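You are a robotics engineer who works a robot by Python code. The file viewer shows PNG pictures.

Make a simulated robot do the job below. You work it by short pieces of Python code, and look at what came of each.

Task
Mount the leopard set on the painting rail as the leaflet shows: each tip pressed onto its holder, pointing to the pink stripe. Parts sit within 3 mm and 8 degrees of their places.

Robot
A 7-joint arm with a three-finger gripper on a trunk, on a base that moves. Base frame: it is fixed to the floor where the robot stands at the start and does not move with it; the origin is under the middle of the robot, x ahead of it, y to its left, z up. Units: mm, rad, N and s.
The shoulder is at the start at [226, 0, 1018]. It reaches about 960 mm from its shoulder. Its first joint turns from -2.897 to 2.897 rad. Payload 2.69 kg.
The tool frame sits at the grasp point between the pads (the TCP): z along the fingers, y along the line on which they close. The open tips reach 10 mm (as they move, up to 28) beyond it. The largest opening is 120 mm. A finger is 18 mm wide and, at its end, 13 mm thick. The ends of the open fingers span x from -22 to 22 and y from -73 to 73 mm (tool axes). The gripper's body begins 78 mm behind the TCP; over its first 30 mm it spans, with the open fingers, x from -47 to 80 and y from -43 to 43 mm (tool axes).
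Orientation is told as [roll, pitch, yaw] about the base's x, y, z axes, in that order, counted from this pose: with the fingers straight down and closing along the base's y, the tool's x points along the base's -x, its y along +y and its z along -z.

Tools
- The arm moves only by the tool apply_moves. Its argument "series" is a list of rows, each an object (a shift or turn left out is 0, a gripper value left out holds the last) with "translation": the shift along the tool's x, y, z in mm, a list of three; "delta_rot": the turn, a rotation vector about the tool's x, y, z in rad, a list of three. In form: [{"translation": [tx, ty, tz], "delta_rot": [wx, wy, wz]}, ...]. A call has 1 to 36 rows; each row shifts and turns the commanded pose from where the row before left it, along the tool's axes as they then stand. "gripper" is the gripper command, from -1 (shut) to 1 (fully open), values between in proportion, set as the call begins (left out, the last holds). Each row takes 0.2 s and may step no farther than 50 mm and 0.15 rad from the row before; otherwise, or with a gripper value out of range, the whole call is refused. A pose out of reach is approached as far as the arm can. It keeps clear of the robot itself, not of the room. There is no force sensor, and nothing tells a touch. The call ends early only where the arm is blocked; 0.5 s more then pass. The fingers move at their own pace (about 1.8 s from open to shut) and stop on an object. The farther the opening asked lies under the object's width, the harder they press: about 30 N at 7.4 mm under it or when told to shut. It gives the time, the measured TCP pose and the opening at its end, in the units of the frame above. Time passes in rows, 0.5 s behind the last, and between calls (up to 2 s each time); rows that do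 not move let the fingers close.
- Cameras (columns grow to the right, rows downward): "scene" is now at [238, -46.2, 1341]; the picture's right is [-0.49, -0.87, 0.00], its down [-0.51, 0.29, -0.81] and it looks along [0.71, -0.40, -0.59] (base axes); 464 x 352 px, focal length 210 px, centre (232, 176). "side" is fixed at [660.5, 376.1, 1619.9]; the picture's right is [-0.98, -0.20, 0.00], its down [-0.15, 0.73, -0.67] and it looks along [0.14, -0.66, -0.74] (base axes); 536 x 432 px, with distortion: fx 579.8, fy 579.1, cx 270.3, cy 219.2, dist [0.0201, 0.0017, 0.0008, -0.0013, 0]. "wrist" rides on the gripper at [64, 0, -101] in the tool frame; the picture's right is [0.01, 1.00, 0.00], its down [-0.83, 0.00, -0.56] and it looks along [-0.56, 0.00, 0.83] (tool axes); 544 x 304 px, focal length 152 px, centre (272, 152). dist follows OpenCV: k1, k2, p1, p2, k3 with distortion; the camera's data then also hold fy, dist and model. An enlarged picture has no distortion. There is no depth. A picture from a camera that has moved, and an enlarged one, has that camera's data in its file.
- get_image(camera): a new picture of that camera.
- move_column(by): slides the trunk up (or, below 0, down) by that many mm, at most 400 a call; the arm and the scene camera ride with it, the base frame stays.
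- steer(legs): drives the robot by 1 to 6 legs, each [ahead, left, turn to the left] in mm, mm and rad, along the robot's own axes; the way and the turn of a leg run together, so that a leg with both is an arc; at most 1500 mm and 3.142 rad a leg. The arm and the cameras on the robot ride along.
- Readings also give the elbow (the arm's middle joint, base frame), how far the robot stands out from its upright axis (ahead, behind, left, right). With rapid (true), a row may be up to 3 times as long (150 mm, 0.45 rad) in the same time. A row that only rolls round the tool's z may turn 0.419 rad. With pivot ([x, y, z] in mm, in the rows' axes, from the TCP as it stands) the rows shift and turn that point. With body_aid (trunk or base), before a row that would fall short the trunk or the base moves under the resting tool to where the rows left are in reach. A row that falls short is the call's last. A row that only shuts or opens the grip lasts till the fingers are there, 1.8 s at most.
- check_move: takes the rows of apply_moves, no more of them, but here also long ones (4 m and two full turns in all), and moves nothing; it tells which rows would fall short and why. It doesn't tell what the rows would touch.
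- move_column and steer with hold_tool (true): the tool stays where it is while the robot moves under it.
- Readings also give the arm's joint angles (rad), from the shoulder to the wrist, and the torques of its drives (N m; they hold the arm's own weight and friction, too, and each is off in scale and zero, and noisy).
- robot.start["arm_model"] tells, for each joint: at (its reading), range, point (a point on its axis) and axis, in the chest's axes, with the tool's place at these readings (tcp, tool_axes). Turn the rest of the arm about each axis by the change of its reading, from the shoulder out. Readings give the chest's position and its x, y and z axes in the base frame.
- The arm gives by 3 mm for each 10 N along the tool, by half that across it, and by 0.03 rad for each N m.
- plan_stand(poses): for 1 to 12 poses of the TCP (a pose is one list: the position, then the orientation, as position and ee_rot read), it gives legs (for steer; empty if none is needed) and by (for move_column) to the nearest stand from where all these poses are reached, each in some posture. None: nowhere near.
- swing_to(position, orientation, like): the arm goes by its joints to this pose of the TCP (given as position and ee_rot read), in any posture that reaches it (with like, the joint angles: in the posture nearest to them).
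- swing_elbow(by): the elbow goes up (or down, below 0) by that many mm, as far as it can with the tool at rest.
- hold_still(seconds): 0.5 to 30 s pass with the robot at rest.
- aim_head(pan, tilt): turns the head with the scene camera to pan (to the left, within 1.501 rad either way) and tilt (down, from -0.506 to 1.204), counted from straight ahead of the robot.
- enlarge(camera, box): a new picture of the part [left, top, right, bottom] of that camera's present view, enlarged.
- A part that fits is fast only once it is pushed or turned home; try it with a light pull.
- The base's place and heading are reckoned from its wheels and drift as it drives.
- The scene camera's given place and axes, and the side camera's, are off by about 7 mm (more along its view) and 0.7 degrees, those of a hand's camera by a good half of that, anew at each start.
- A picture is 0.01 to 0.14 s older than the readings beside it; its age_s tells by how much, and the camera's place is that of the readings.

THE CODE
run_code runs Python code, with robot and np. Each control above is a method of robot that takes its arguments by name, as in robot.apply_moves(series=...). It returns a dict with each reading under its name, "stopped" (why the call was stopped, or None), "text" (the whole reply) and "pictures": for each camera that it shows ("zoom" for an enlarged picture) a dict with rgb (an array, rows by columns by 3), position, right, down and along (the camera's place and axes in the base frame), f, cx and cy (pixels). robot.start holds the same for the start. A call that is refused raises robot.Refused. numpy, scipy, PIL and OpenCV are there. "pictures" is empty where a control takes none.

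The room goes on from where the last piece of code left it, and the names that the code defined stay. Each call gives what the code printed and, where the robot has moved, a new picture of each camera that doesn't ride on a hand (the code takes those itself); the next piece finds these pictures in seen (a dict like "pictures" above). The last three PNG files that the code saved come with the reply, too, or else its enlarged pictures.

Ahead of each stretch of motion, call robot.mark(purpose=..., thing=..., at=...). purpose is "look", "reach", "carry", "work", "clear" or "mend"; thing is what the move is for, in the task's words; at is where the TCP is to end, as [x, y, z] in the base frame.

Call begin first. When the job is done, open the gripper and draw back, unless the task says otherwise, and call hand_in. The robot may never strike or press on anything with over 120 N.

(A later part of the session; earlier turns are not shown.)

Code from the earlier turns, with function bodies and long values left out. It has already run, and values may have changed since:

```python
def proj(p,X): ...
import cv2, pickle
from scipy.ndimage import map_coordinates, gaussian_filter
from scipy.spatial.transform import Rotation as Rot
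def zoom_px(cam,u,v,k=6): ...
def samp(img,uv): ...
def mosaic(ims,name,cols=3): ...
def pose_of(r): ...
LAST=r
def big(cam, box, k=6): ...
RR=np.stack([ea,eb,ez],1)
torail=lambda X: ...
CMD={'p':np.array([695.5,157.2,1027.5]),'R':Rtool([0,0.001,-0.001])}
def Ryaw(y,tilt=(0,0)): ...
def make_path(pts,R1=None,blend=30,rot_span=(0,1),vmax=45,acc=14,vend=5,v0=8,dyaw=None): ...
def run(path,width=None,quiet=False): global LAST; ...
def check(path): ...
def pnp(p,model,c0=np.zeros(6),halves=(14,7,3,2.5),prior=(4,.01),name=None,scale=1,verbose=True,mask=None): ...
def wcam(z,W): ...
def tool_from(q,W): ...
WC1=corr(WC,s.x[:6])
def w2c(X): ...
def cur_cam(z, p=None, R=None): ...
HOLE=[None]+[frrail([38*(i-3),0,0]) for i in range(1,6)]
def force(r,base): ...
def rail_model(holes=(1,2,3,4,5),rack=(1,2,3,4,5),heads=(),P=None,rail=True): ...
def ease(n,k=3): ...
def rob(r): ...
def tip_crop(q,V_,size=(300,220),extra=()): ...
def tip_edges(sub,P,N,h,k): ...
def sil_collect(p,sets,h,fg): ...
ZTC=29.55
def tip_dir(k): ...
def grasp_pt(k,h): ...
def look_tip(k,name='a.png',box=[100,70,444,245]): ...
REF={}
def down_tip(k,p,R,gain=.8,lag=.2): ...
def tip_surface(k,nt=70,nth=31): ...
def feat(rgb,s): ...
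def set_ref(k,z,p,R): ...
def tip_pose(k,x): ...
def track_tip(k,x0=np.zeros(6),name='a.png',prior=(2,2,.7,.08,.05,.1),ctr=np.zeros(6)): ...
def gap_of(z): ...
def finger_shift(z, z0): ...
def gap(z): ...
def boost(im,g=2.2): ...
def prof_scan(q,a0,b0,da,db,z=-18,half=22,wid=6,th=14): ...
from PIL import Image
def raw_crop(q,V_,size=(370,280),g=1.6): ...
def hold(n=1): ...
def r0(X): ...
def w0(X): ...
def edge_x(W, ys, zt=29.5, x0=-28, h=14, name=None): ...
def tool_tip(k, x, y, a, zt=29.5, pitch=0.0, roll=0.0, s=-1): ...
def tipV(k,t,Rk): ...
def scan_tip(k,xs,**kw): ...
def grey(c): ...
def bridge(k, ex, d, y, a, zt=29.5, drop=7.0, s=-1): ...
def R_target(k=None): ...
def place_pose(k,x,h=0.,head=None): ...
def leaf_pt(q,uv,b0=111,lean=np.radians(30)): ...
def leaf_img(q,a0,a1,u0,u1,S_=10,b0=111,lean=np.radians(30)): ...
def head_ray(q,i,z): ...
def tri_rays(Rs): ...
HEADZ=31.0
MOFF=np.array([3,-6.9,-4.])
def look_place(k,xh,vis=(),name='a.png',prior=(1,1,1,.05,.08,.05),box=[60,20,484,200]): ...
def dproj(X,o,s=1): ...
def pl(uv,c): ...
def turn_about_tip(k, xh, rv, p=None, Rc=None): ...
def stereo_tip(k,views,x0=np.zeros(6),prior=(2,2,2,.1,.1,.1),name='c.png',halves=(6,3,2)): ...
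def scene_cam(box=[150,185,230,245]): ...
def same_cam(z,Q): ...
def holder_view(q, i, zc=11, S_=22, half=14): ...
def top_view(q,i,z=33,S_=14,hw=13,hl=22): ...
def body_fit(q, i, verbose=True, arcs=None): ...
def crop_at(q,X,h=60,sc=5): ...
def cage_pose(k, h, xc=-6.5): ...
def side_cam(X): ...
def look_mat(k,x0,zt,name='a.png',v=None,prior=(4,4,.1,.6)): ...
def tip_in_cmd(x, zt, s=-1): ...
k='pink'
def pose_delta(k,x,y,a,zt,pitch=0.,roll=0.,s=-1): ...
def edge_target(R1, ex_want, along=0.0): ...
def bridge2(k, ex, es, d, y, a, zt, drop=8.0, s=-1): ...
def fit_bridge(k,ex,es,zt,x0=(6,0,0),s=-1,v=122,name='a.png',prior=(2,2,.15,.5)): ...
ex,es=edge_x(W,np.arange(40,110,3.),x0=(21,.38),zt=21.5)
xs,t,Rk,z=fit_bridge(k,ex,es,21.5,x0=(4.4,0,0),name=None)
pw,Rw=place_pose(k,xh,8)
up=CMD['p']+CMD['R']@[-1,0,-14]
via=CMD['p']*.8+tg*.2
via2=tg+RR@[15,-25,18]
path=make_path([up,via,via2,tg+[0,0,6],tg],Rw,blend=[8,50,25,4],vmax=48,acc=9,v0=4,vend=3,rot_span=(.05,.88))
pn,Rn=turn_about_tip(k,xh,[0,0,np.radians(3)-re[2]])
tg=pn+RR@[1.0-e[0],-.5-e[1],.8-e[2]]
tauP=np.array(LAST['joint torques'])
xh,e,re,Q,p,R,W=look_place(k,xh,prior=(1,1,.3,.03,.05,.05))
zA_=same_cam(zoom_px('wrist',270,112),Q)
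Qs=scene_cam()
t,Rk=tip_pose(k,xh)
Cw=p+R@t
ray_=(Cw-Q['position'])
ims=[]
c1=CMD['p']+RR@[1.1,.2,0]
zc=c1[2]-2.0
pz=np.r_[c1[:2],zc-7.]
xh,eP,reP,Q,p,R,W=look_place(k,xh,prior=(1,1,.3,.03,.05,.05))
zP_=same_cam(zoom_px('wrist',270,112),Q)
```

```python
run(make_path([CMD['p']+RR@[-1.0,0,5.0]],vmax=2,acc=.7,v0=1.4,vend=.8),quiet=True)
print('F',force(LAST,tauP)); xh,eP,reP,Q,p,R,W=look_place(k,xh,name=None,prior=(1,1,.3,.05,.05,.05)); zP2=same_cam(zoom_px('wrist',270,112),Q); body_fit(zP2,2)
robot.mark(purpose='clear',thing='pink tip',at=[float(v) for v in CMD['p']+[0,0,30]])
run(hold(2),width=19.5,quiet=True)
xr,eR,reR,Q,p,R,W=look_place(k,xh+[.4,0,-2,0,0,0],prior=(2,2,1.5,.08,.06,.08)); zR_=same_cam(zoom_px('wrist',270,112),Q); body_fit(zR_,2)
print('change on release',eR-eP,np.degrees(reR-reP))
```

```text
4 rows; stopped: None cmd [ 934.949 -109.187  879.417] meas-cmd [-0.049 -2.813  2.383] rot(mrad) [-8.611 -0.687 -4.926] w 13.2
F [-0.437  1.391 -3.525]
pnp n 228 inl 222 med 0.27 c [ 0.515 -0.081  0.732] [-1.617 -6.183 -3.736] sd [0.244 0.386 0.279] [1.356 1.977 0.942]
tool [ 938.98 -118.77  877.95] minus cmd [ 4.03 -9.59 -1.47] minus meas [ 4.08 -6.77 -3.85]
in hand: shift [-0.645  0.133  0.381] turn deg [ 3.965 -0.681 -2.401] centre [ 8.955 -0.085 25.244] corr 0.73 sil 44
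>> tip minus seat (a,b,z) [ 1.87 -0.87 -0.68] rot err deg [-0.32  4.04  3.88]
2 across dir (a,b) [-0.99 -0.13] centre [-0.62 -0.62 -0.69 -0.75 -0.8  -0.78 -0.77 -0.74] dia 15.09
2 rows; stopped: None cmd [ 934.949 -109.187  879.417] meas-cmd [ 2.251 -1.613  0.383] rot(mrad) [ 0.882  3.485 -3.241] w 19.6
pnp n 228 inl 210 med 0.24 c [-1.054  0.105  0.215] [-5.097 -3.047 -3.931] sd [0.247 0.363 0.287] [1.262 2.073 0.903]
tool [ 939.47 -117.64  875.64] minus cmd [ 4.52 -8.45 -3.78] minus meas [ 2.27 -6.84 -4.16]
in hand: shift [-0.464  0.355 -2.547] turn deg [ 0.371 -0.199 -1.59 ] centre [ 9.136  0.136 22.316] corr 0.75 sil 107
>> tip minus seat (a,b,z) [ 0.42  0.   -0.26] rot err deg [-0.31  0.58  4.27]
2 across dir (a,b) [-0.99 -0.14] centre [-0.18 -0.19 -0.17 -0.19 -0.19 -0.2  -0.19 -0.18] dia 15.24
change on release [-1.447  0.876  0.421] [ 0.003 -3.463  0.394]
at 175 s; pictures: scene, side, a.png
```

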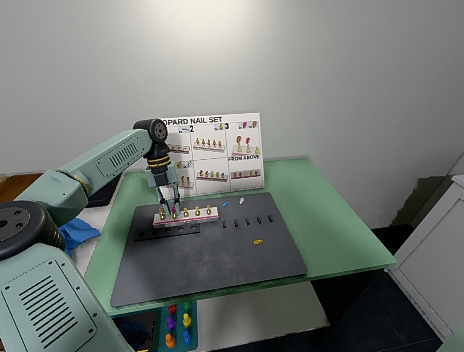

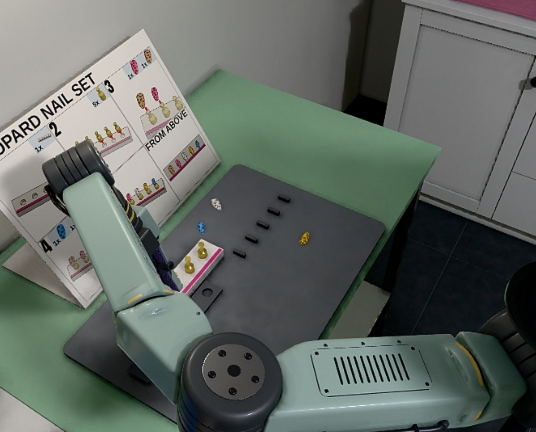

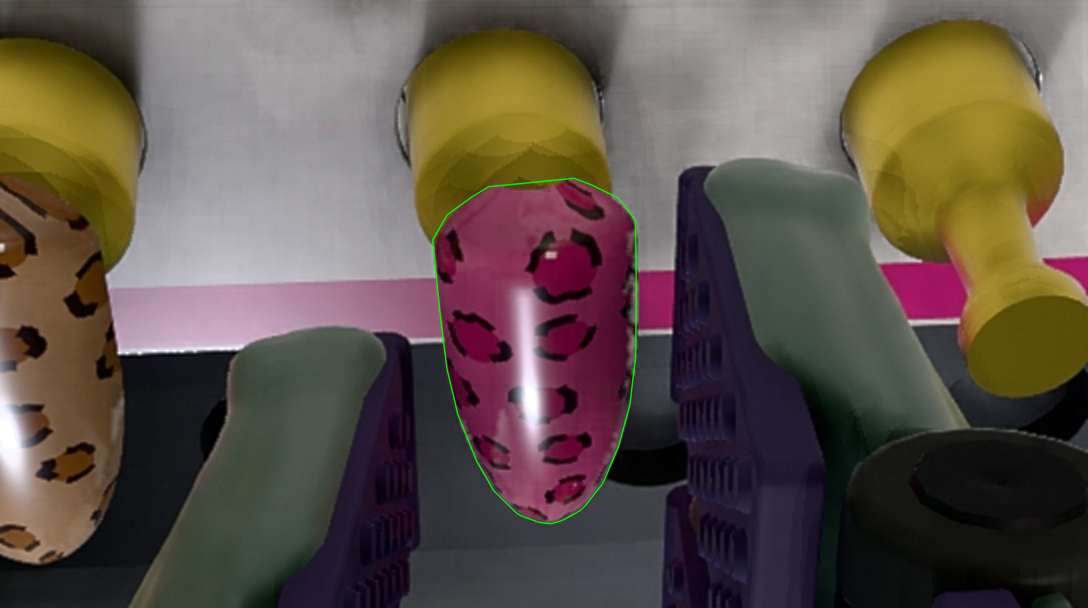

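```python
OFF=p-CMD['p']; print(OFF)
Ctip=HOLE[2]+RR@[eR[0],eR[1]+.3,0]+[0,0,HEADZ]; yaw_t=np.radians(160.5)+reR[2]
print(np.degrees(np.arctan2(-RR[1,1],-RR[0,1])))
R1=Ryaw(yaw_t+.006); tg=w2c(Ctip-R1@[-6.5,0,ZTC+7])
t0=tip_pose(k,xr)[0]; Ra=CMD['R'].copy(); rv=Rot.from_matrix(R1@Ra.T).as_rotvec(); Cc=CMD['p']+Ra@t0; t1=R1.T@(Cc-tg)
path=[]
for f in ease(7,2.2):
    Rf=Rot.from_rotvec(rv*f).as_matrix()@Ra; path.append((Cc-Rf@(t0+(t1-t0)*np.array([f,f,min(1,1.25*f)])),Rf))
robot.mark(purpose='work',thing='pink tip',at=[float(v) for v in tg-[0,0,15]])
run(path); tauP=np.array(LAST['joint torques'])
def look_rail(box=[60,20,484,200]):
    W=big('wrist',box); pm,Rm=pose_of(LAST)
    q,c=pnp(cur_cam(W,pm+MOFF,Rm),rail_model(holes=(),rack=(),heads=()),prior=(3,.006)); p,R=tool_from(q,WC1)
    print('tool in rail frame',torail(p).round(2),'minus cmd',(p-CMD['p']).round(2)); return q,p,R,W
Q,p,R,W=look_rail(); z=same_cam(zoom_px('wrist',270,128),Q); Qs=scene_cam()
xs_=stereo_tip(k,[z,Qs],x0=np.r_[.4,.3,0,0,0,.07],name='c.png'); Ctip=HOLE[2]+RR@xs_[:3]+[0,0,HEADZ]; print('tip in tool',R.T@(Ctip-p))
```

```text
[ 4.517 -8.452 -3.782]
160.57810223043762
7 rows; stopped: None cmd [ 942.823 -114.259  892.371] meas-cmd [ 1.377 -2.341  0.829] rot(mrad) [ 0.    -0.    -3.814] w 19.6
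  q [-0.621, 1.859, 1.562, 1.627, 1.283, 1.564, -0.747] tau [-0.53, 21.97, -8.64, -1.81, 0.05, 0.0, -0.05] chest [322.1, -1.1, 1017.9]
pnp n 216 inl 214 med 0.2 c [-1.491 -0.214  0.31 ] [-4.129 -4.003 -4.374] sd [0.46  0.514 0.29 ] [1.977 2.724 0.749]
tool in rail frame [-36.63   6.09  68.15] minus cmd [ 3.38 -9.61 -3.19]
pnp n 443 inl 443 med 0.08 c [1.125 3.136 0.572] [-3.625  2.112 -6.301] sd [0.775 1.143 0.864] [1.254 1.52  1.061]
sil n [105, 29] med [0.32, 0.23] x [0.501 0.184 0.283 0.008 0.006 0.071] sd [0.022 0.102 0.118 0.01  0.035 0.002]
>> pink off seat [0.5  0.18 0.28] deg [0.43 0.33 4.09]
tip in tool [-6.014 -1.398 36.829]
at 176 s; pictures: scene, side, c.png
```

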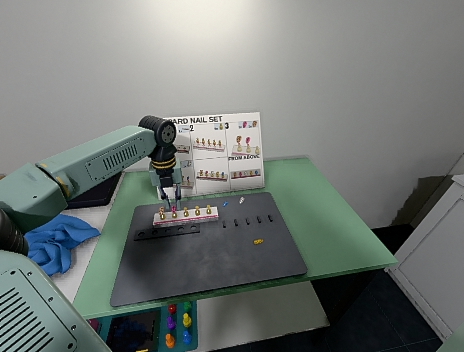

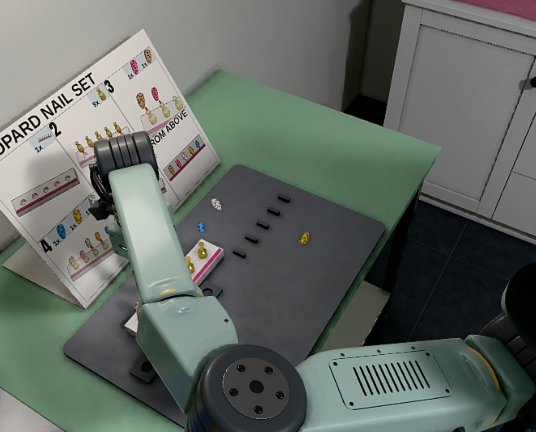

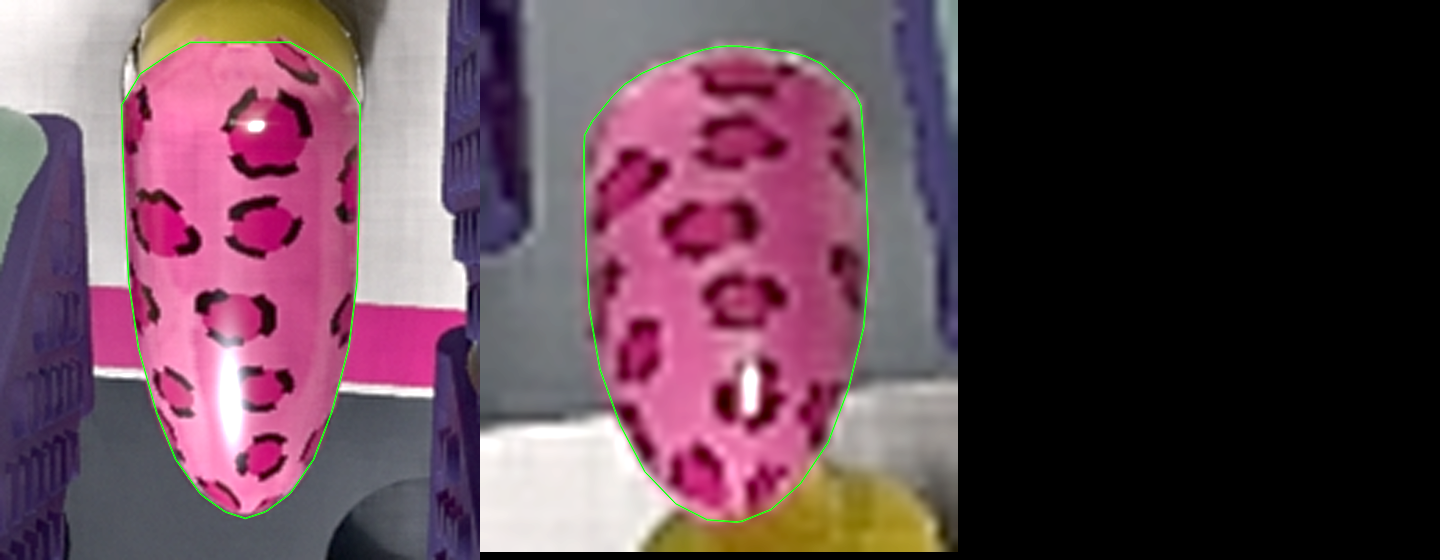

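```python
c1=CMD['p']+CMD['R']@[0,-1.1,0]
run(hold(1)+make_path([c1+[0,0,-2],c1+[0,0,-6.3]],blend=1,vmax=2,acc=.7,v0=1.4,vend=.7),width=6.5,quiet=True)
print('F',force(LAST,tauP)); Q,p,R,W=look_rail(); print('tip in tool',R.T@(Ctip-p)); zT=same_cam(zoom_px('wrist',270,122),Q); Image.fromarray(boost(zT['rgb'],1.4)).resize((1088,608),Image.LANCZOS).save('a.png')
Qs=scene_cam(); Image.fromarray(crop_at(Qs,HOLE[2]+[0,0,25],h=60,sc=6)).save('c.png')
```

```text
6 rows; stopped: None cmd [ 943.105 -113.196  886.071] meas-cmd [ 1.295 -1.704  1.629] rot(mrad) [ 0.    -0.    -3.814] w 5.0
F [-0.609 -0.489 -1.315]
pnp n 222 inl 220 med 0.22 c [-1.814 -1.308  0.246] [-3.24  -7.579 -4.19 ] sd [0.377 0.453 0.249] [1.767 2.304 0.711]
tool in rail frame [-37.35   6.09  62.38] minus cmd [ 3.33 -9.98 -2.65]
tip in tool [-6.134 -0.604 31.045]
pnp n 440 inl 439 med 0.08 c [1.082 2.982 0.66 ] [-3.36   2.191 -6.223] sd [0.779 1.145 0.863] [1.255 1.526 1.064]
at 178 s; pictures: scene, side, a.png, c.png
```

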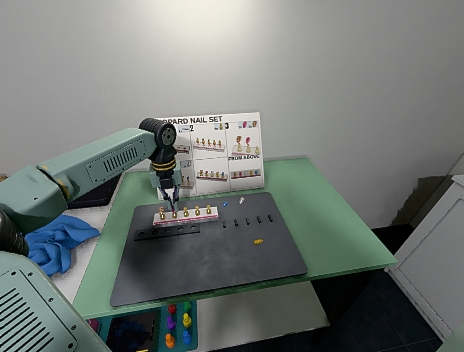

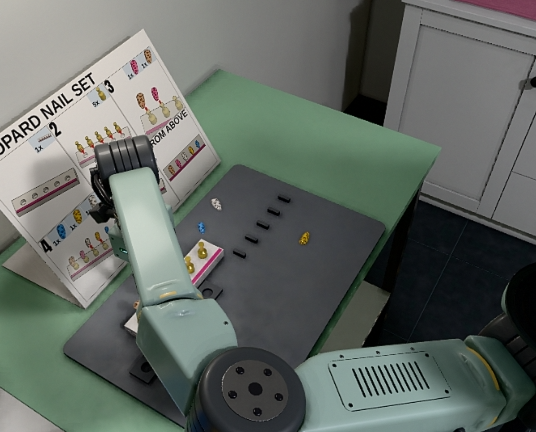

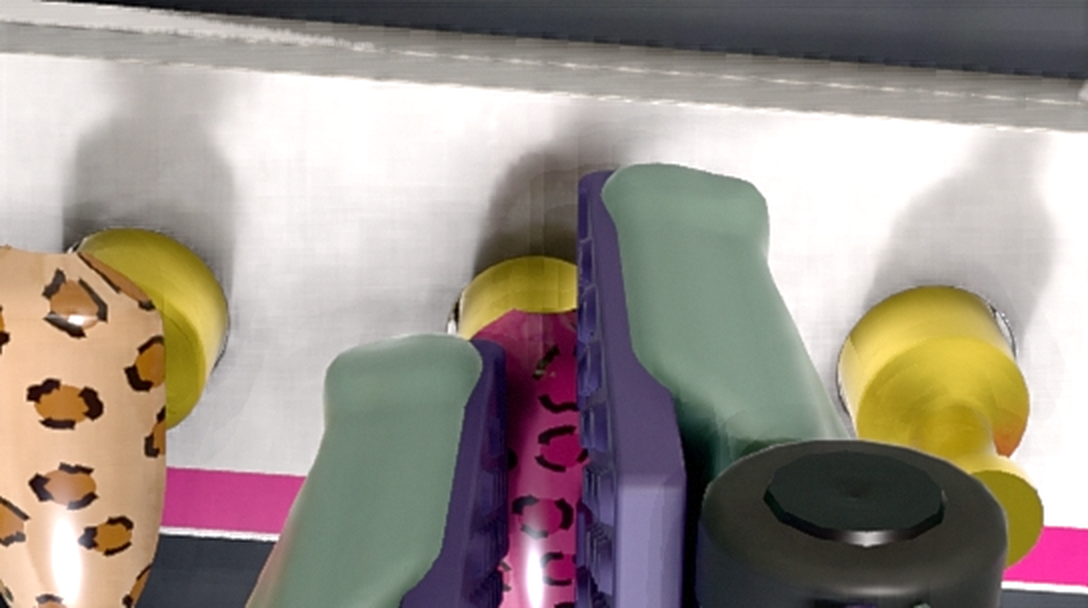

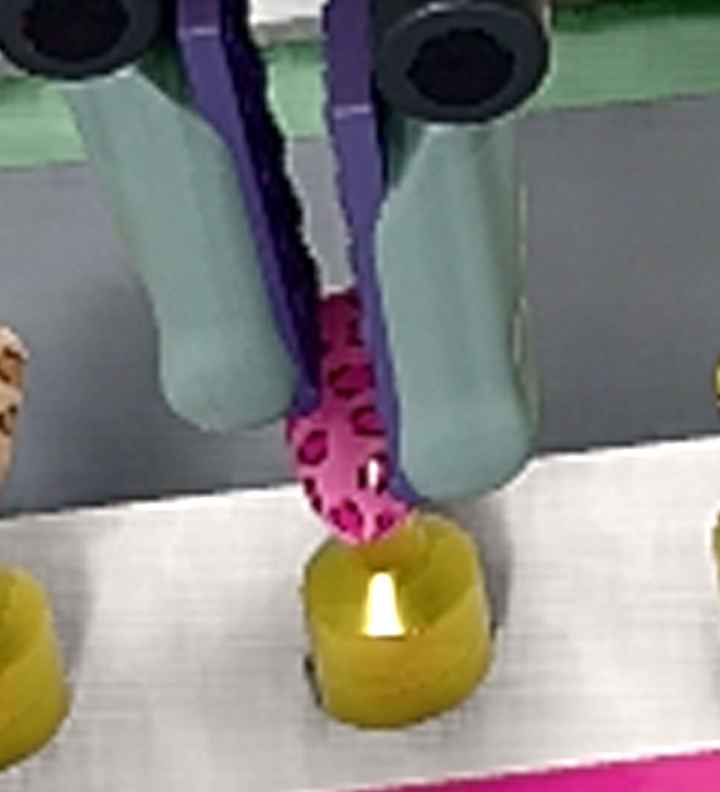

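```python
c1=CMD['p'].copy(); pz=c1+RR@[-.6,0,-11]
run(make_path([pz],vmax=2.5,acc=.8,v0=1.2,vend=.9)+[(pz,CMD['R'].copy())],quiet=True)
print('F',force(LAST,tauP),LAST['gripper_width']); Q,p,R,W=look_rail(); print('tip in tool',R.T@(Ctip-p)); zT=same_cam(zoom_px('wrist',270,122),Q); Image.fromarray(boost(zT['rgb'],1.4)).resize((1088,608),Image.LANCZOS).save('a.png')
Qs=scene_cam(); Image.fromarray(crop_at(Qs,HOLE[2]+[0,0,25],h=60,sc=6)).save('b.png')
run(make_path([c1+[0,0,3.5]],vmax=4,acc=1.2,v0=2,vend=1.5),quiet=True)
run(hold(1),width=19.5,quiet=True)
Q,p,R,W=look_rail(); z=same_cam(zoom_px('wrist',270,128),Q); Qs=scene_cam()
xs_=stereo_tip(k,[z,Qs],x0=np.r_[.4,.3,0,0,0,.04],name='c.png'); Ctip=HOLE[2]+RR@xs_[:3]+[0,0,HEADZ]; print('tip in tool',R.T@(Ctip-p))
```

```text
8 rows; stopped: None cmd [ 943.305 -112.63   875.071] meas-cmd [ 0.995 -2.37  11.129] rot(mrad) [-1.814 -6.761 -4.814] w 4.7
F [ -1.252   0.12  -17.031] 4.7
pnp n 220 inl 215 med 0.21 c [-1.236 -0.408  0.875] [-3.734 -6.157 -3.672] sd [0.365 0.455 0.245] [1.789 2.243 0.708]
tool in rail frame [-38.13   6.16  61.59] minus cmd [ 3.46 -9.84  7.56]
tip in tool [-6.427  0.149 30.221]
pnp n 440 inl 439 med 0.07 c [0.807 3.079 0.578] [-3.467  1.78  -6.302] sd [0.78  1.138 0.865] [1.246 1.526 1.057]
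6 rows; stopped: None cmd [ 943.105 -113.196  889.571] meas-cmd [ 0.495 -1.704  0.229] rot(mrad) [ 3.157  0.187 -5.816] w 5.6
1 rows; stopped: None cmd [ 943.105 -113.196  889.571] meas-cmd [ 0.795 -1.904  0.229] rot(mrad) [ 3.157  0.187 -5.816] w 19.7
pnp n 217 inl 214 med 0.22 c [-1.746  0.68   1.691] [-5.655 -6.752 -2.364] sd [0.413 0.571 0.28 ] [2.27  2.479 0.786]
tool in rail frame [-38.52   5.1   65.93] minus cmd [ 2.78 -8.55 -2.6 ]
pnp n 441 inl 438 med 0.08 c [0.943 3.168 0.632] [-3.553  1.878 -6.3  ] sd [0.794 1.15  0.878] [1.262 1.554 1.068]
sil n [107, 27] med [0.25, 0.26] x [ 0.591 -0.351  0.313  0.012 -0.004  0.073] sd [0.023 0.103 0.123 0.01  0.036 0.002]
>> pink off seat [ 0.59 -0.35  0.31] deg [ 0.69 -0.2   4.17]
tip in tool [-5.753  0.694 34.575]
at 183 s; pictures: scene, side, a.png, b.png, c.png
```

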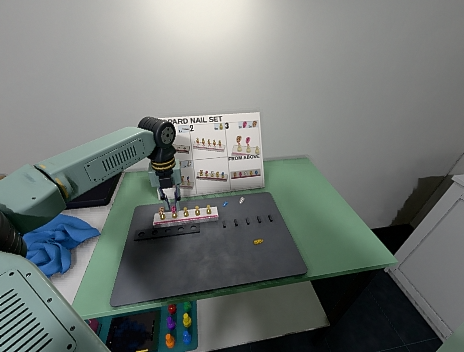

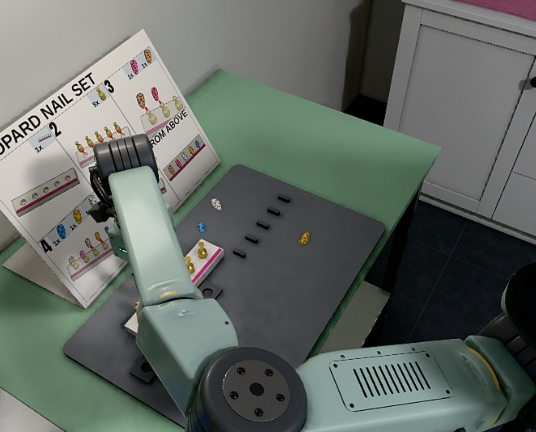

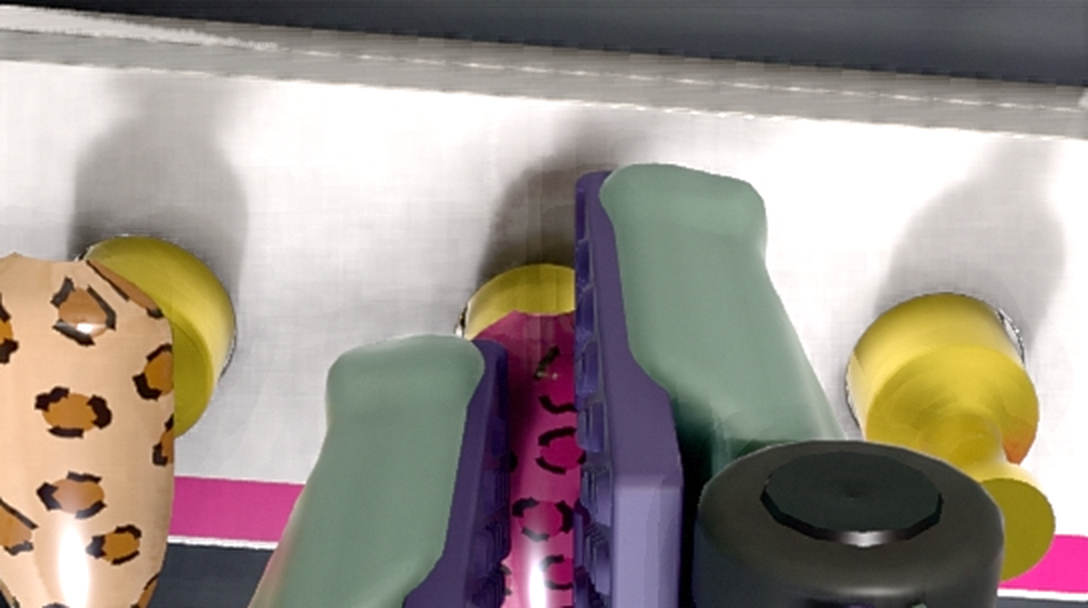

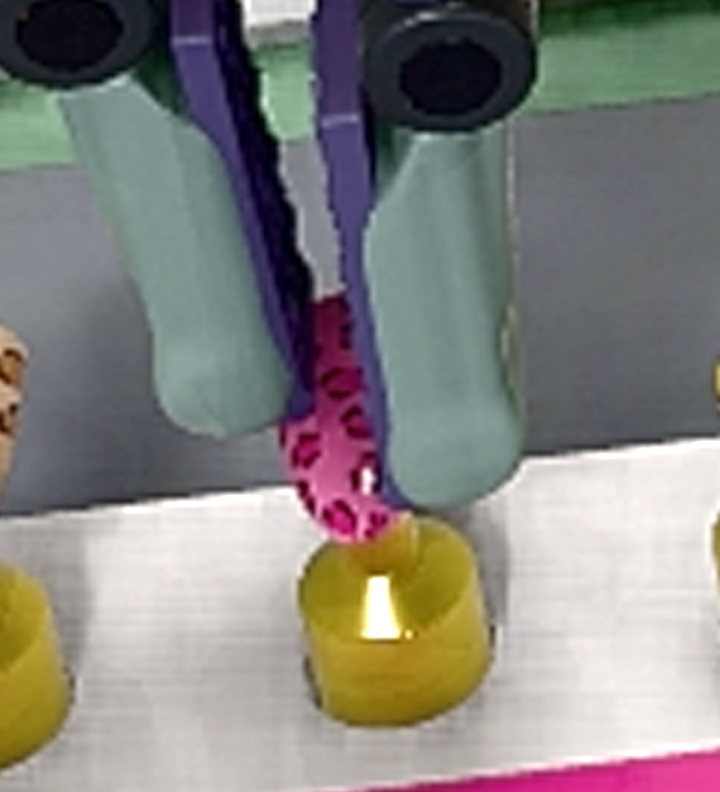

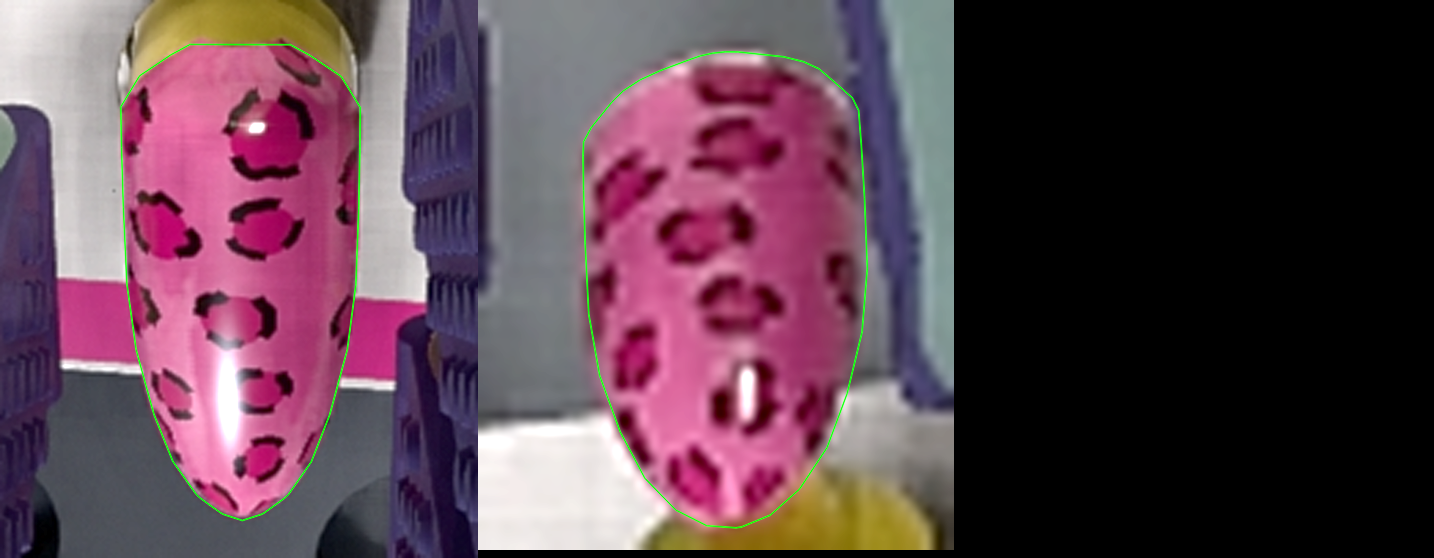

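```python
run(make_path([CMD['p']+CMD['R']@[0,.4,10.5]],vmax=4,acc=1.3,v0=2,vend=1),quiet=True)
Q,p,R,W=look_rail(); z=wcam(zoom_px('wrist',270,128),WC1); ZU=128
Rtw=Rot.from_rotvec(RR@np.r_[0,0,xs_[5]]).as_matrix()@R_target(); Cw=HOLE[2]+RR@np.r_[xs_[0],xs_[1]-.15,0]+[0,0,HEADZ]
REF[k]=dict(z=z,t=R.T@(Cw-p),R=R.T@Rtw); print('tip in tool',REF[k]['t']); Q0s=scene_cam()
run(hold(1),width=11.3,quiet=True); tauP=np.array(LAST['joint torques'])
xh,e0,re0,Q,p,R,W=look_place(k,np.zeros(6),name=None,prior=(1,1.5,.3,.03,.03,.05)); Q1s=scene_cam(); z1w=zoom_px('wrist',270,122)
run(make_path([CMD['p']+[0,0,3.6]],vmax=1.5,acc=.5,v0=.9,vend=.7),quiet=True); print('F',force(LAST,tauP))
xh,e,re,Q,p,R,W=look_place(k,xh,prior=(1,1,1,.03,.03,.05)); Q2s=scene_cam(); z2w=zoom_px('wrist',270,122); print('tip rose',e-e0)
mosaic([crop_at(q,HOLE[2]+[0,0,16],h=42,sc=6) for q in (Q0s,Q1s,Q2s)],'c.png',3)
```

```text
5 rows; stopped: None cmd [ 943.002 -113.582  879.071] meas-cmd [ 0.298 -1.818  1.029] rot(mrad) [ 3.157  0.187 -5.816] w 19.7
pnp n 217 inl 213 med 0.24 c [-0.282  0.202  0.488] [-4.195 -7.89  -2.679] sd [0.338 0.574 0.254] [2.352 2.167 0.836]
tool in rail frame [-38.27   6.23  54.98] minus cmd [ 3.87 -8.78 -3.05]
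tip in tool [-6.957  0.407 23.929]
pnp n 435 inl 430 med 0.08 c [0.834 3.085 0.658] [-3.513  1.778 -6.331] sd [0.818 1.148 0.9  ] [1.261 1.604 1.064]
1 rows; stopped: None cmd [ 943.002 -113.582  879.071] meas-cmd [ 0.298 -1.918  1.229] rot(mrad) [ 3.157  0.187 -5.816] w 14.1
pnp n 218 inl 214 med 0.23 c [-0.33   0.433  0.367] [-5.738 -8.061 -2.631] sd [0.337 0.517 0.248] [2.094 2.16  0.785]
tool [ 946.84 -122.39  876.06] minus cmd [ 3.84 -8.81 -3.01] minus meas [ 3.54 -6.89 -4.24]
in hand: shift [ 0.027 -0.64   0.028] turn deg [-0.608 -0.004 -0.045] centre [-6.93  -0.234 23.957] corr 0.97 sil 18
>> tip minus seat (a,b,z) [ 0.02 -0.52  0.01] rot err deg [ 0.05 -0.69  4.22]
pnp n 434 inl 432 med 0.08 c [0.953 3.149 0.688] [-3.525  1.94  -6.291] sd [0.823 1.149 0.904] [1.262 1.612 1.066]
4 rows; stopped: None cmd [ 943.002 -113.582  882.671] meas-cmd [ 1.798 -2.318  1.029] rot(mrad) [ 3.157  0.187 -5.816] w 14.1
F [-0.19   0.154  1.014]
pnp n 216 inl 210 med 0.22 c [-1.201  0.359  0.693] [-5.128 -7.578 -2.944] sd [0.34  0.555 0.248] [2.245 2.129 0.807]
tool [ 947.43 -122.78  879.83] minus cmd [ 4.43 -9.2  -2.84] minus meas [ 2.63 -6.88 -3.87]
in hand: shift [ 0.012 -0.629  0.049] turn deg [-0.639 -0.024 -0.031] centre [-6.945 -0.222 23.978] corr 0.97 sil 18
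>> tip minus seat (a,b,z) [0.2  0.13 3.76] rot err deg [-0.   -0.7   4.19]
pnp n 437 inl 437 med 0.08 c [1.198 3.216 0.806] [-3.541  2.262 -6.411] sd [0.792 1.145 0.879] [1.257 1.553 1.064]
tip rose [0.176 0.653 3.75 ]
at 186 s; pictures: scene, side, a.png, c.png
```

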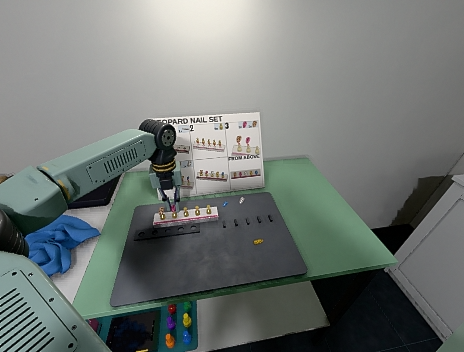

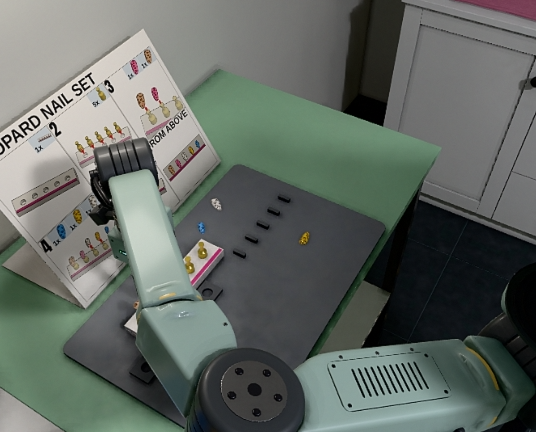

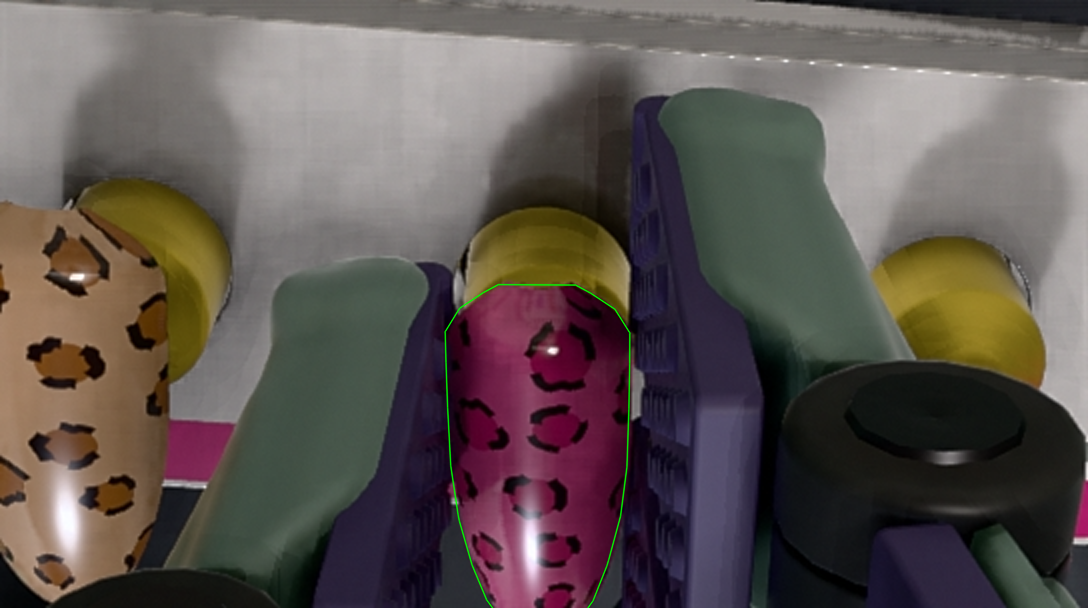

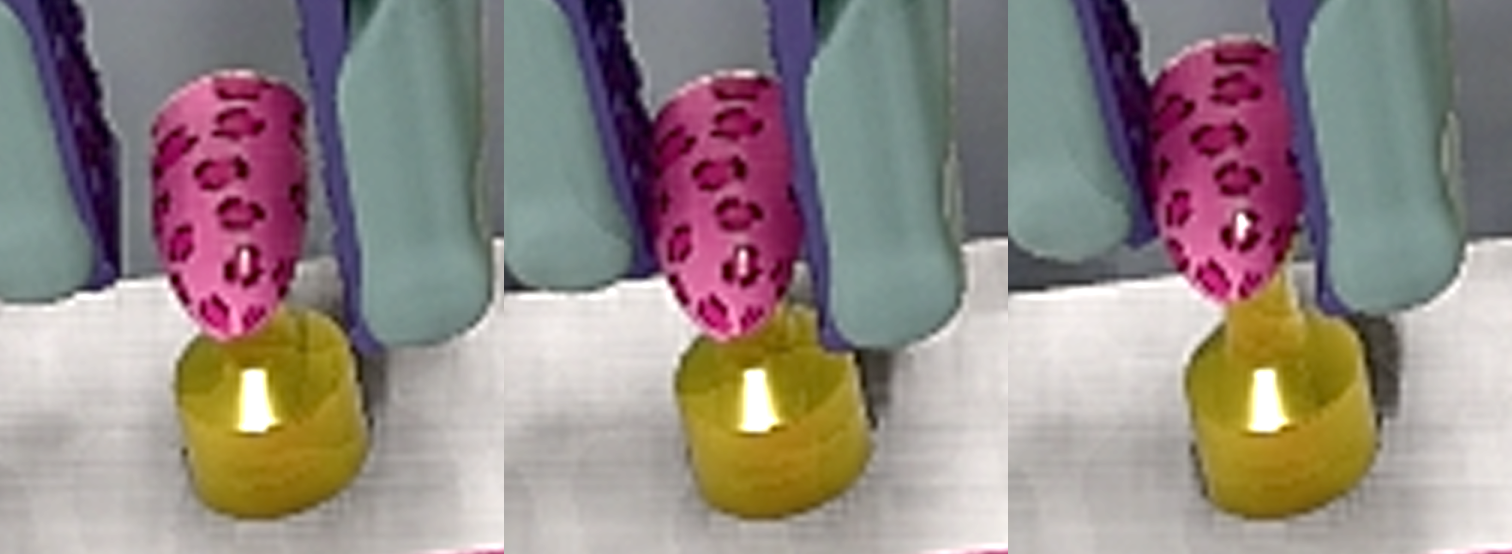

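```python
def left_edge(q,i,zs=np.arange(1.5,10.6,1.5)):
    d=HOLE[i]-q['position']; d[2]=0; d/=np.linalg.norm(d); s_=np.cross(d,[0,0,1.]); out=[]
    img=gaussian_filter(q['rgb'].astype(float),(.6,.6,0))
    for zz in zs:
        u=np.arange(-11,11.01,.02); C=samp(img,proj(q,HOLE[i]+[0,0,zz]+u[:,None]*s_)); g=(C[:,0]+C[:,1]-2*C[:,2])/(C.sum(1)+10)
        th=.5*np.median(g[np.abs(u)<6]); j=np.nonzero(g>th)[0]; out.append((u[j[0]],u[j[-1]]))
    return np.array(out)
for nm,q in (('open',Q0s),('pinched',Q1s),('pulled',Q2s)):
    for i in (2,3): o=left_edge(q,i); print(nm,i,'L',o[:,0].round(2),'R',o[:,1].round(2))
a0=cv2.resize(boost(REF[k]['z']['rgb'][60:200,190:350],1.4),None,fx=3,fy=3,interpolation=cv2.INTER_CUBIC)
a1=cv2.resize(boost(z1w['rgb'][96:236,190:350],1.4),None,fx=3,fy=3,interpolation=cv2.INTER_CUBIC)
a2=cv2.resize(boost(z2w['rgb'][96:236,190:350],1.4),None,fx=3,fy=3,interpolation=cv2.INTER_CUBIC)
mosaic([a0,a1,a2],'a.png',3)
```

```text
open 2 L [-7.48 -7.6  -7.54 -7.5  -7.54 -7.62 -7.52] R [7.58 7.66 7.74 7.64 8.42 7.92 7.76]
open 3 L [-7.86 -7.86 -7.86 -7.78 -7.82 -7.88 -7.94] R [7.08 7.1  7.1  6.94 7.02 7.12 7.24]
pinched 2 L [-7.62 -7.76 -7.74 -7.72 -7.74 -7.82 -7.78] R [7.36 7.48 7.5  7.38 7.46 7.36 5.7 ]
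pinched 3 L [-7.86 -7.86 -7.88 -7.78 -7.84 -7.9  -7.92] R [7.08 7.12 7.08 6.98 7.06 7.16 7.22]
pulled 2 L [-7.38 -7.42 -7.3  -7.2  -7.26 -7.22 -7.26] R [7.86 8.04 8.6  7.8  7.84 8.84 8.92]
pulled 3 L [-7.84 -7.84 -7.86 -7.76 -7.82 -7.88 -7.9 ] R [7.08 7.1  7.1  6.94 7.   7.12 7.2 ]
at 186 s; pictures: a.png
```

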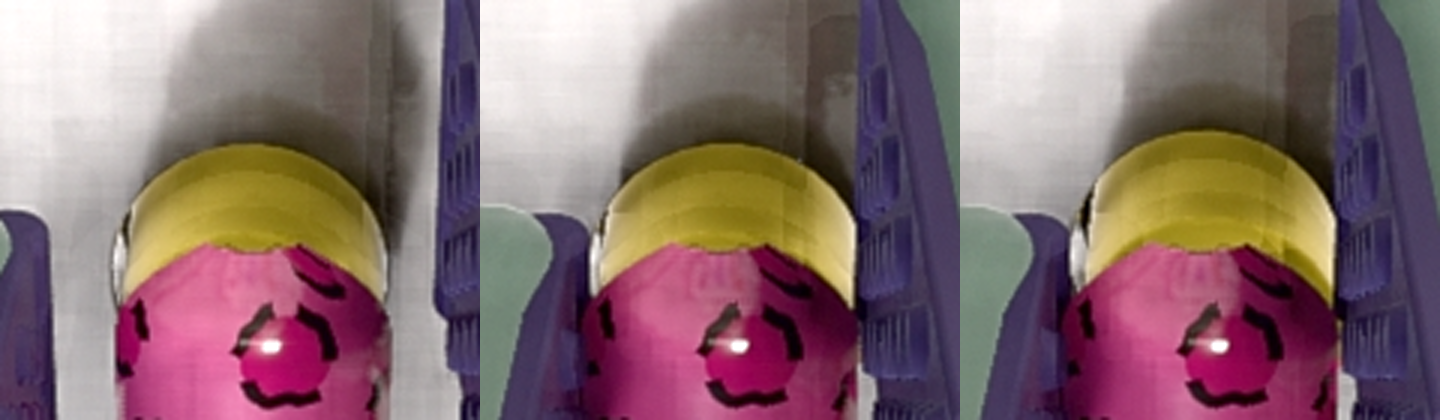

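```python
pn,Rn=turn_about_tip(k,xh,-re*[0,0,1]+RR@[0,-re[1],0])
pn=pn+RR@[.2-e[0],.0-e[1],0]
robot.mark(purpose='work',thing='pink tip',at=[float(pn[0]),float(pn[1]),float(pn[2]-e[2]-4)])
run(make_path([pn+[0,0,14]],Rn,vmax=6,acc=2.5,v0=2.5,vend=2.5),quiet=True)
run(make_path([pn+[0,0,1.6-e[2]]],vmax=6,acc=2,v0=2.5,vend=1),quiet=True); tauP=np.array(LAST['joint torques'])
xh,e,re,Q,p,R,W=look_place(k,xh,prior=(1,1,.3,.03,.03,.05)); QsA=scene_cam(); print(left_edge(QsA,2).T.round(2))
```

```text
4 rows; stopped: None cmd [ 942.608 -114.292  896.67 ] meas-cmd [ 0.292 -1.908 -0.07 ] rot(mrad) [ 2.23  -2.337  1.244] w 14.1
6 rows; stopped: None cmd [ 942.608 -114.292  880.512] meas-cmd [ 1.392 -2.808  1.888] rot(mrad) [ 4.124 -2.985  3.247] w 14.1
pnp n 218 inl 209 med 0.2 c [-1.342 -0.499  0.724] [-2.992 -7.836 -6.523] sd [0.333 0.652 0.217] [2.672 2.053 0.874]
tool [ 946.62 -124.42  878.58] minus cmd [  4.01 -10.12  -1.93] minus meas [ 2.62 -7.32 -3.82]
in hand: shift [ 0.008 -0.632  0.059] turn deg [-0.576 -0.027 -0.022] centre [-6.949 -0.225 23.988] corr 0.96 sil 18
>> tip minus seat (a,b,z) [ 1.15 -0.03  2.49] rot err deg [0.13 0.32 0.31]
pnp n 436 inl 436 med 0.08 c [1.051 3.051 0.818] [-3.352  2.171 -6.221] sd [0.801 1.148 0.886] [1.261 1.57  1.066]
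[[-7.36 -7.4  -7.26 -7.16 -7.24 -7.24 -7.22]
 [ 7.88  8.12  7.86  7.86  8.58  8.86  8.9 ]]
at 188 s; pictures: scene, side, a.png
```

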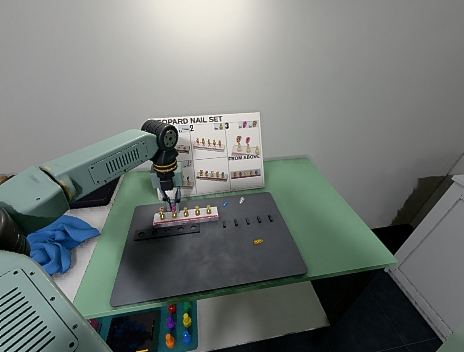

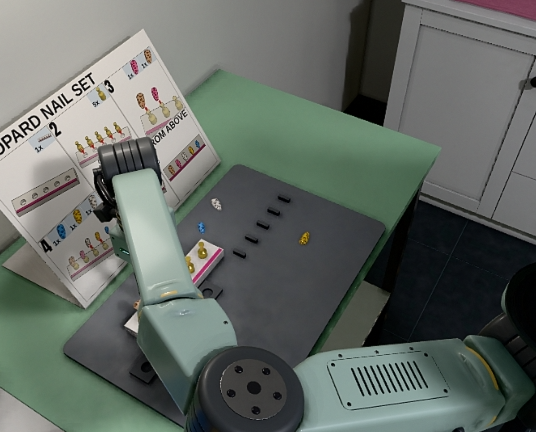

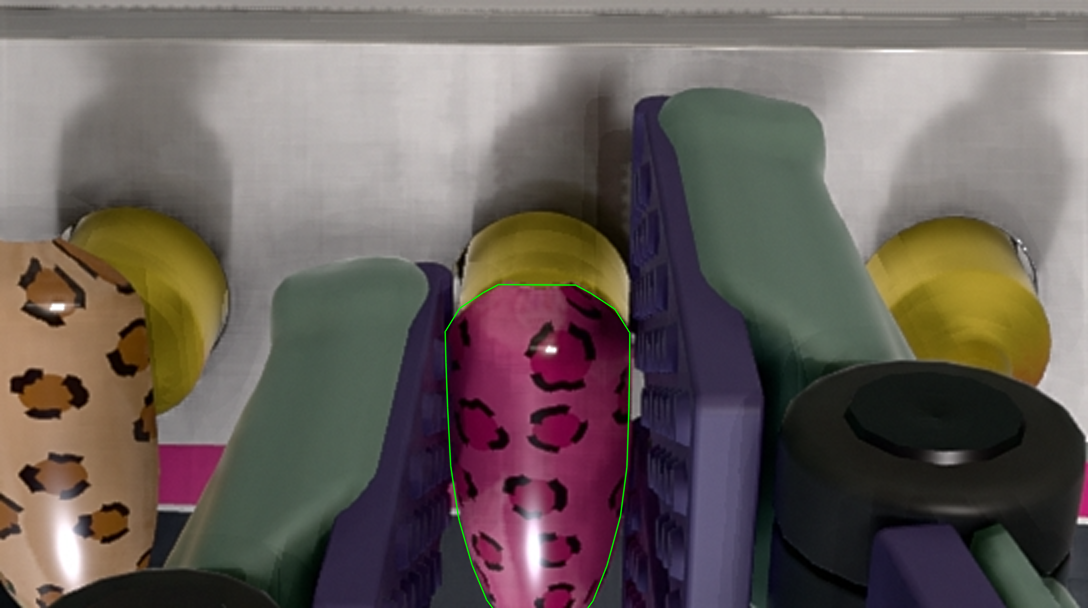

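```python
c1=CMD['p']+RR@[-.7,0,-1.9]
run(make_path([c1],vmax=1.2,acc=.5,v0=.9,vend=.7),quiet=True)
xh,e,re,Q,p,R,W=look_place(k,xh,name=None,prior=(1,1,.3,.03,.03,.05))
if abs(e[0]-.4)<.9 and abs(e[1])<1.1:
    pz=c1+[0,0,-e[2]-6.5]
    run(make_path([pz],vmax=1.6,acc=.5,v0=.8,vend=.7)+[(pz,CMD['R'].copy())],quiet=True); print('F',force(LAST,tauP))
    xh,eP,reP,Q,p,R,W=look_place(k,xh,name='a.png',prior=(1,1,1,.03,.03,.05)); QsP=scene_cam(); print(left_edge(QsP,2).T.round(2))
```

```text
3 rows; stopped: None cmd [ 942.841 -113.631  878.612] meas-cmd [ 1.459 -1.869  1.488] rot(mrad) [ 2.232 -2.335  3.244] w 14.1
pnp n 218 inl 210 med 0.22 c [-1.778 -0.805  1.062] [-2.589 -7.975 -6.188] sd [0.337 0.677 0.231] [2.792 2.107 0.907]
tool [ 946.49 -123.1   876.62] minus cmd [ 3.65 -9.47 -1.99] minus meas [ 2.19 -7.6  -3.48]
in hand: shift [ 0.01  -0.635  0.055] turn deg [-0.547 -0.026 -0.022] centre [-6.947 -0.228 23.983] corr 0.96 sil 20
>> tip minus seat (a,b,z) [-0.01 -0.59  0.54] rot err deg [0.13 0.26 0.33]
7 rows; stopped: None cmd [ 942.841 -113.631  871.575] meas-cmd [ 1.659 -2.369  4.225] rot(mrad) [ 4.124 -2.985  3.247] w 13.7
F [-1.538  0.251 -8.888]
pnp n 213 inl 205 med 0.23 c [-1.539 -0.102  1.654] [-2.639 -7.078 -6.004] sd [0.32  0.602 0.22 ] [2.487 2.054 0.86 ]
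tool [ 946.83 -122.91  872.97] minus cmd [ 3.99 -9.28  1.39] minus meas [ 2.33 -6.91 -2.83]
in hand: shift [-0.132 -0.645 -2.132] turn deg [-0.721 -3.038 -0.114] centre [-7.089 -0.238 21.797] corr 0.58 sil 14
>> tip minus seat (a,b,z) [-0.31 -0.51 -0.93] rot err deg [-2.93  0.18  0.46]
pnp n 433 inl 430 med 0.07 c [0.84  3.022 0.645] [-3.366  1.821 -6.127] sd [0.824 1.147 0.906] [1.256 1.615 1.064]
[[-7.44 -7.42 -7.38 -7.48 -7.56 -7.64 -7.52]
 [ 7.84  7.9   7.7   7.06  3.92  3.36  3.44]]
at 190 s; pictures: scene, side, a.png
```

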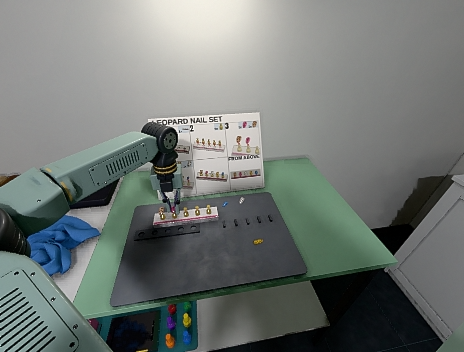

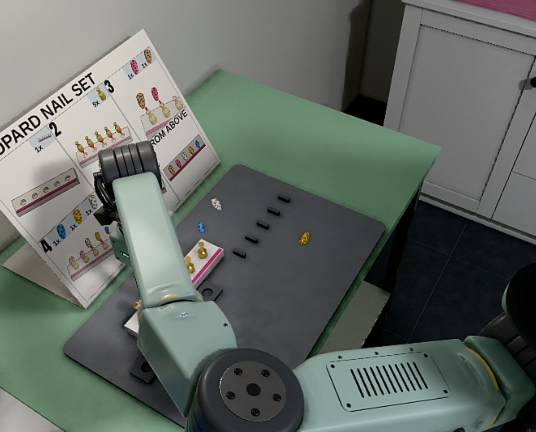

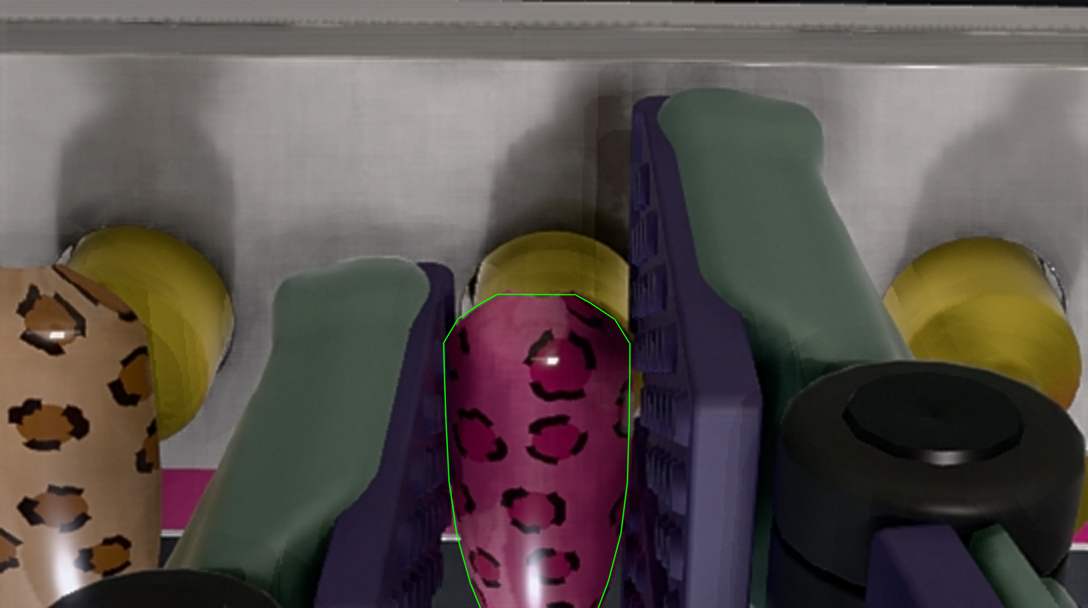

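```python
run(make_path([CMD['p']+[0,0,2.3]],vmax=1.5,acc=.5,v0=1.2,vend=.8),quiet=True)
run(hold(2),width=19.5,quiet=True)
ZU=142
Q,p,R,W=look_rail(); z=same_cam(zoom_px('wrist',270,ZU),Q); Qs0=scene_cam(); print(left_edge(Qs0,2).T.round(2))
xs_=stereo_tip(k,[z,Qs0],x0=np.r_[.2,-.3,0,0,0,0],name='c.png')
Rtw=Rot.from_rotvec(RR@np.r_[0,0,xs_[5]]).as_matrix()@R_target(); Cw=HOLE[2]+RR@np.r_[xs_[0],xs_[1]-.15,0]+[0,0,HEADZ]
REF[k]=dict(z=wcam(z,WC1),t=R.T@(Cw-p),R=R.T@Rtw); print('tip in tool',REF[k]['t'],np.degrees(np.arctan2(REF[k]['R'][1,0],-REF[k]['R'][0,0])))
```

```text
3 rows; stopped: None cmd [ 942.841 -113.631  873.875] meas-cmd [ 2.159 -2.469  1.925] rot(mrad) [ 3.502 -1.716  2.244] w 13.7
2 rows; stopped: None cmd [ 942.841 -113.631  873.875] meas-cmd [ 1.059 -2.369  0.025] rot(mrad) [ 3.502 -1.716  2.244] w 19.1
pnp n 213 inl 202 med 0.23 c [-0.366 -0.496  1.973] [-0.525 -6.035 -5.164] sd [0.294 0.606 0.21 ] [2.511 1.901 0.878]
tool in rail frame [-37.66   6.87  50.46] minus cmd [ 4.44 -9.51 -2.37]
pnp n 428 inl 427 med 0.07 c [0.903 3.102 0.711] [-3.45   1.925 -6.229] sd [0.834 1.148 0.914] [1.261 1.635 1.066]
[[-7.44 -7.46 -7.42 -7.42 -7.42 -7.44 -7.4 ]
 [ 7.9   7.68  7.14  6.48  6.18  6.38  6.56]]
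sil n [104, 19] med [0.27, 0.56] x [ 0.137 -0.706  0.514  0.027 -0.067 -0.004] sd [0.025 0.105 0.162 0.009 0.034 0.002]
>> pink off seat [ 0.14 -0.71  0.51] deg [ 1.56 -3.85 -0.21]
tip in tool [-7.857  0.116 19.409] -0.402111952806292
at 192 s; pictures: scene, side, c.png
```

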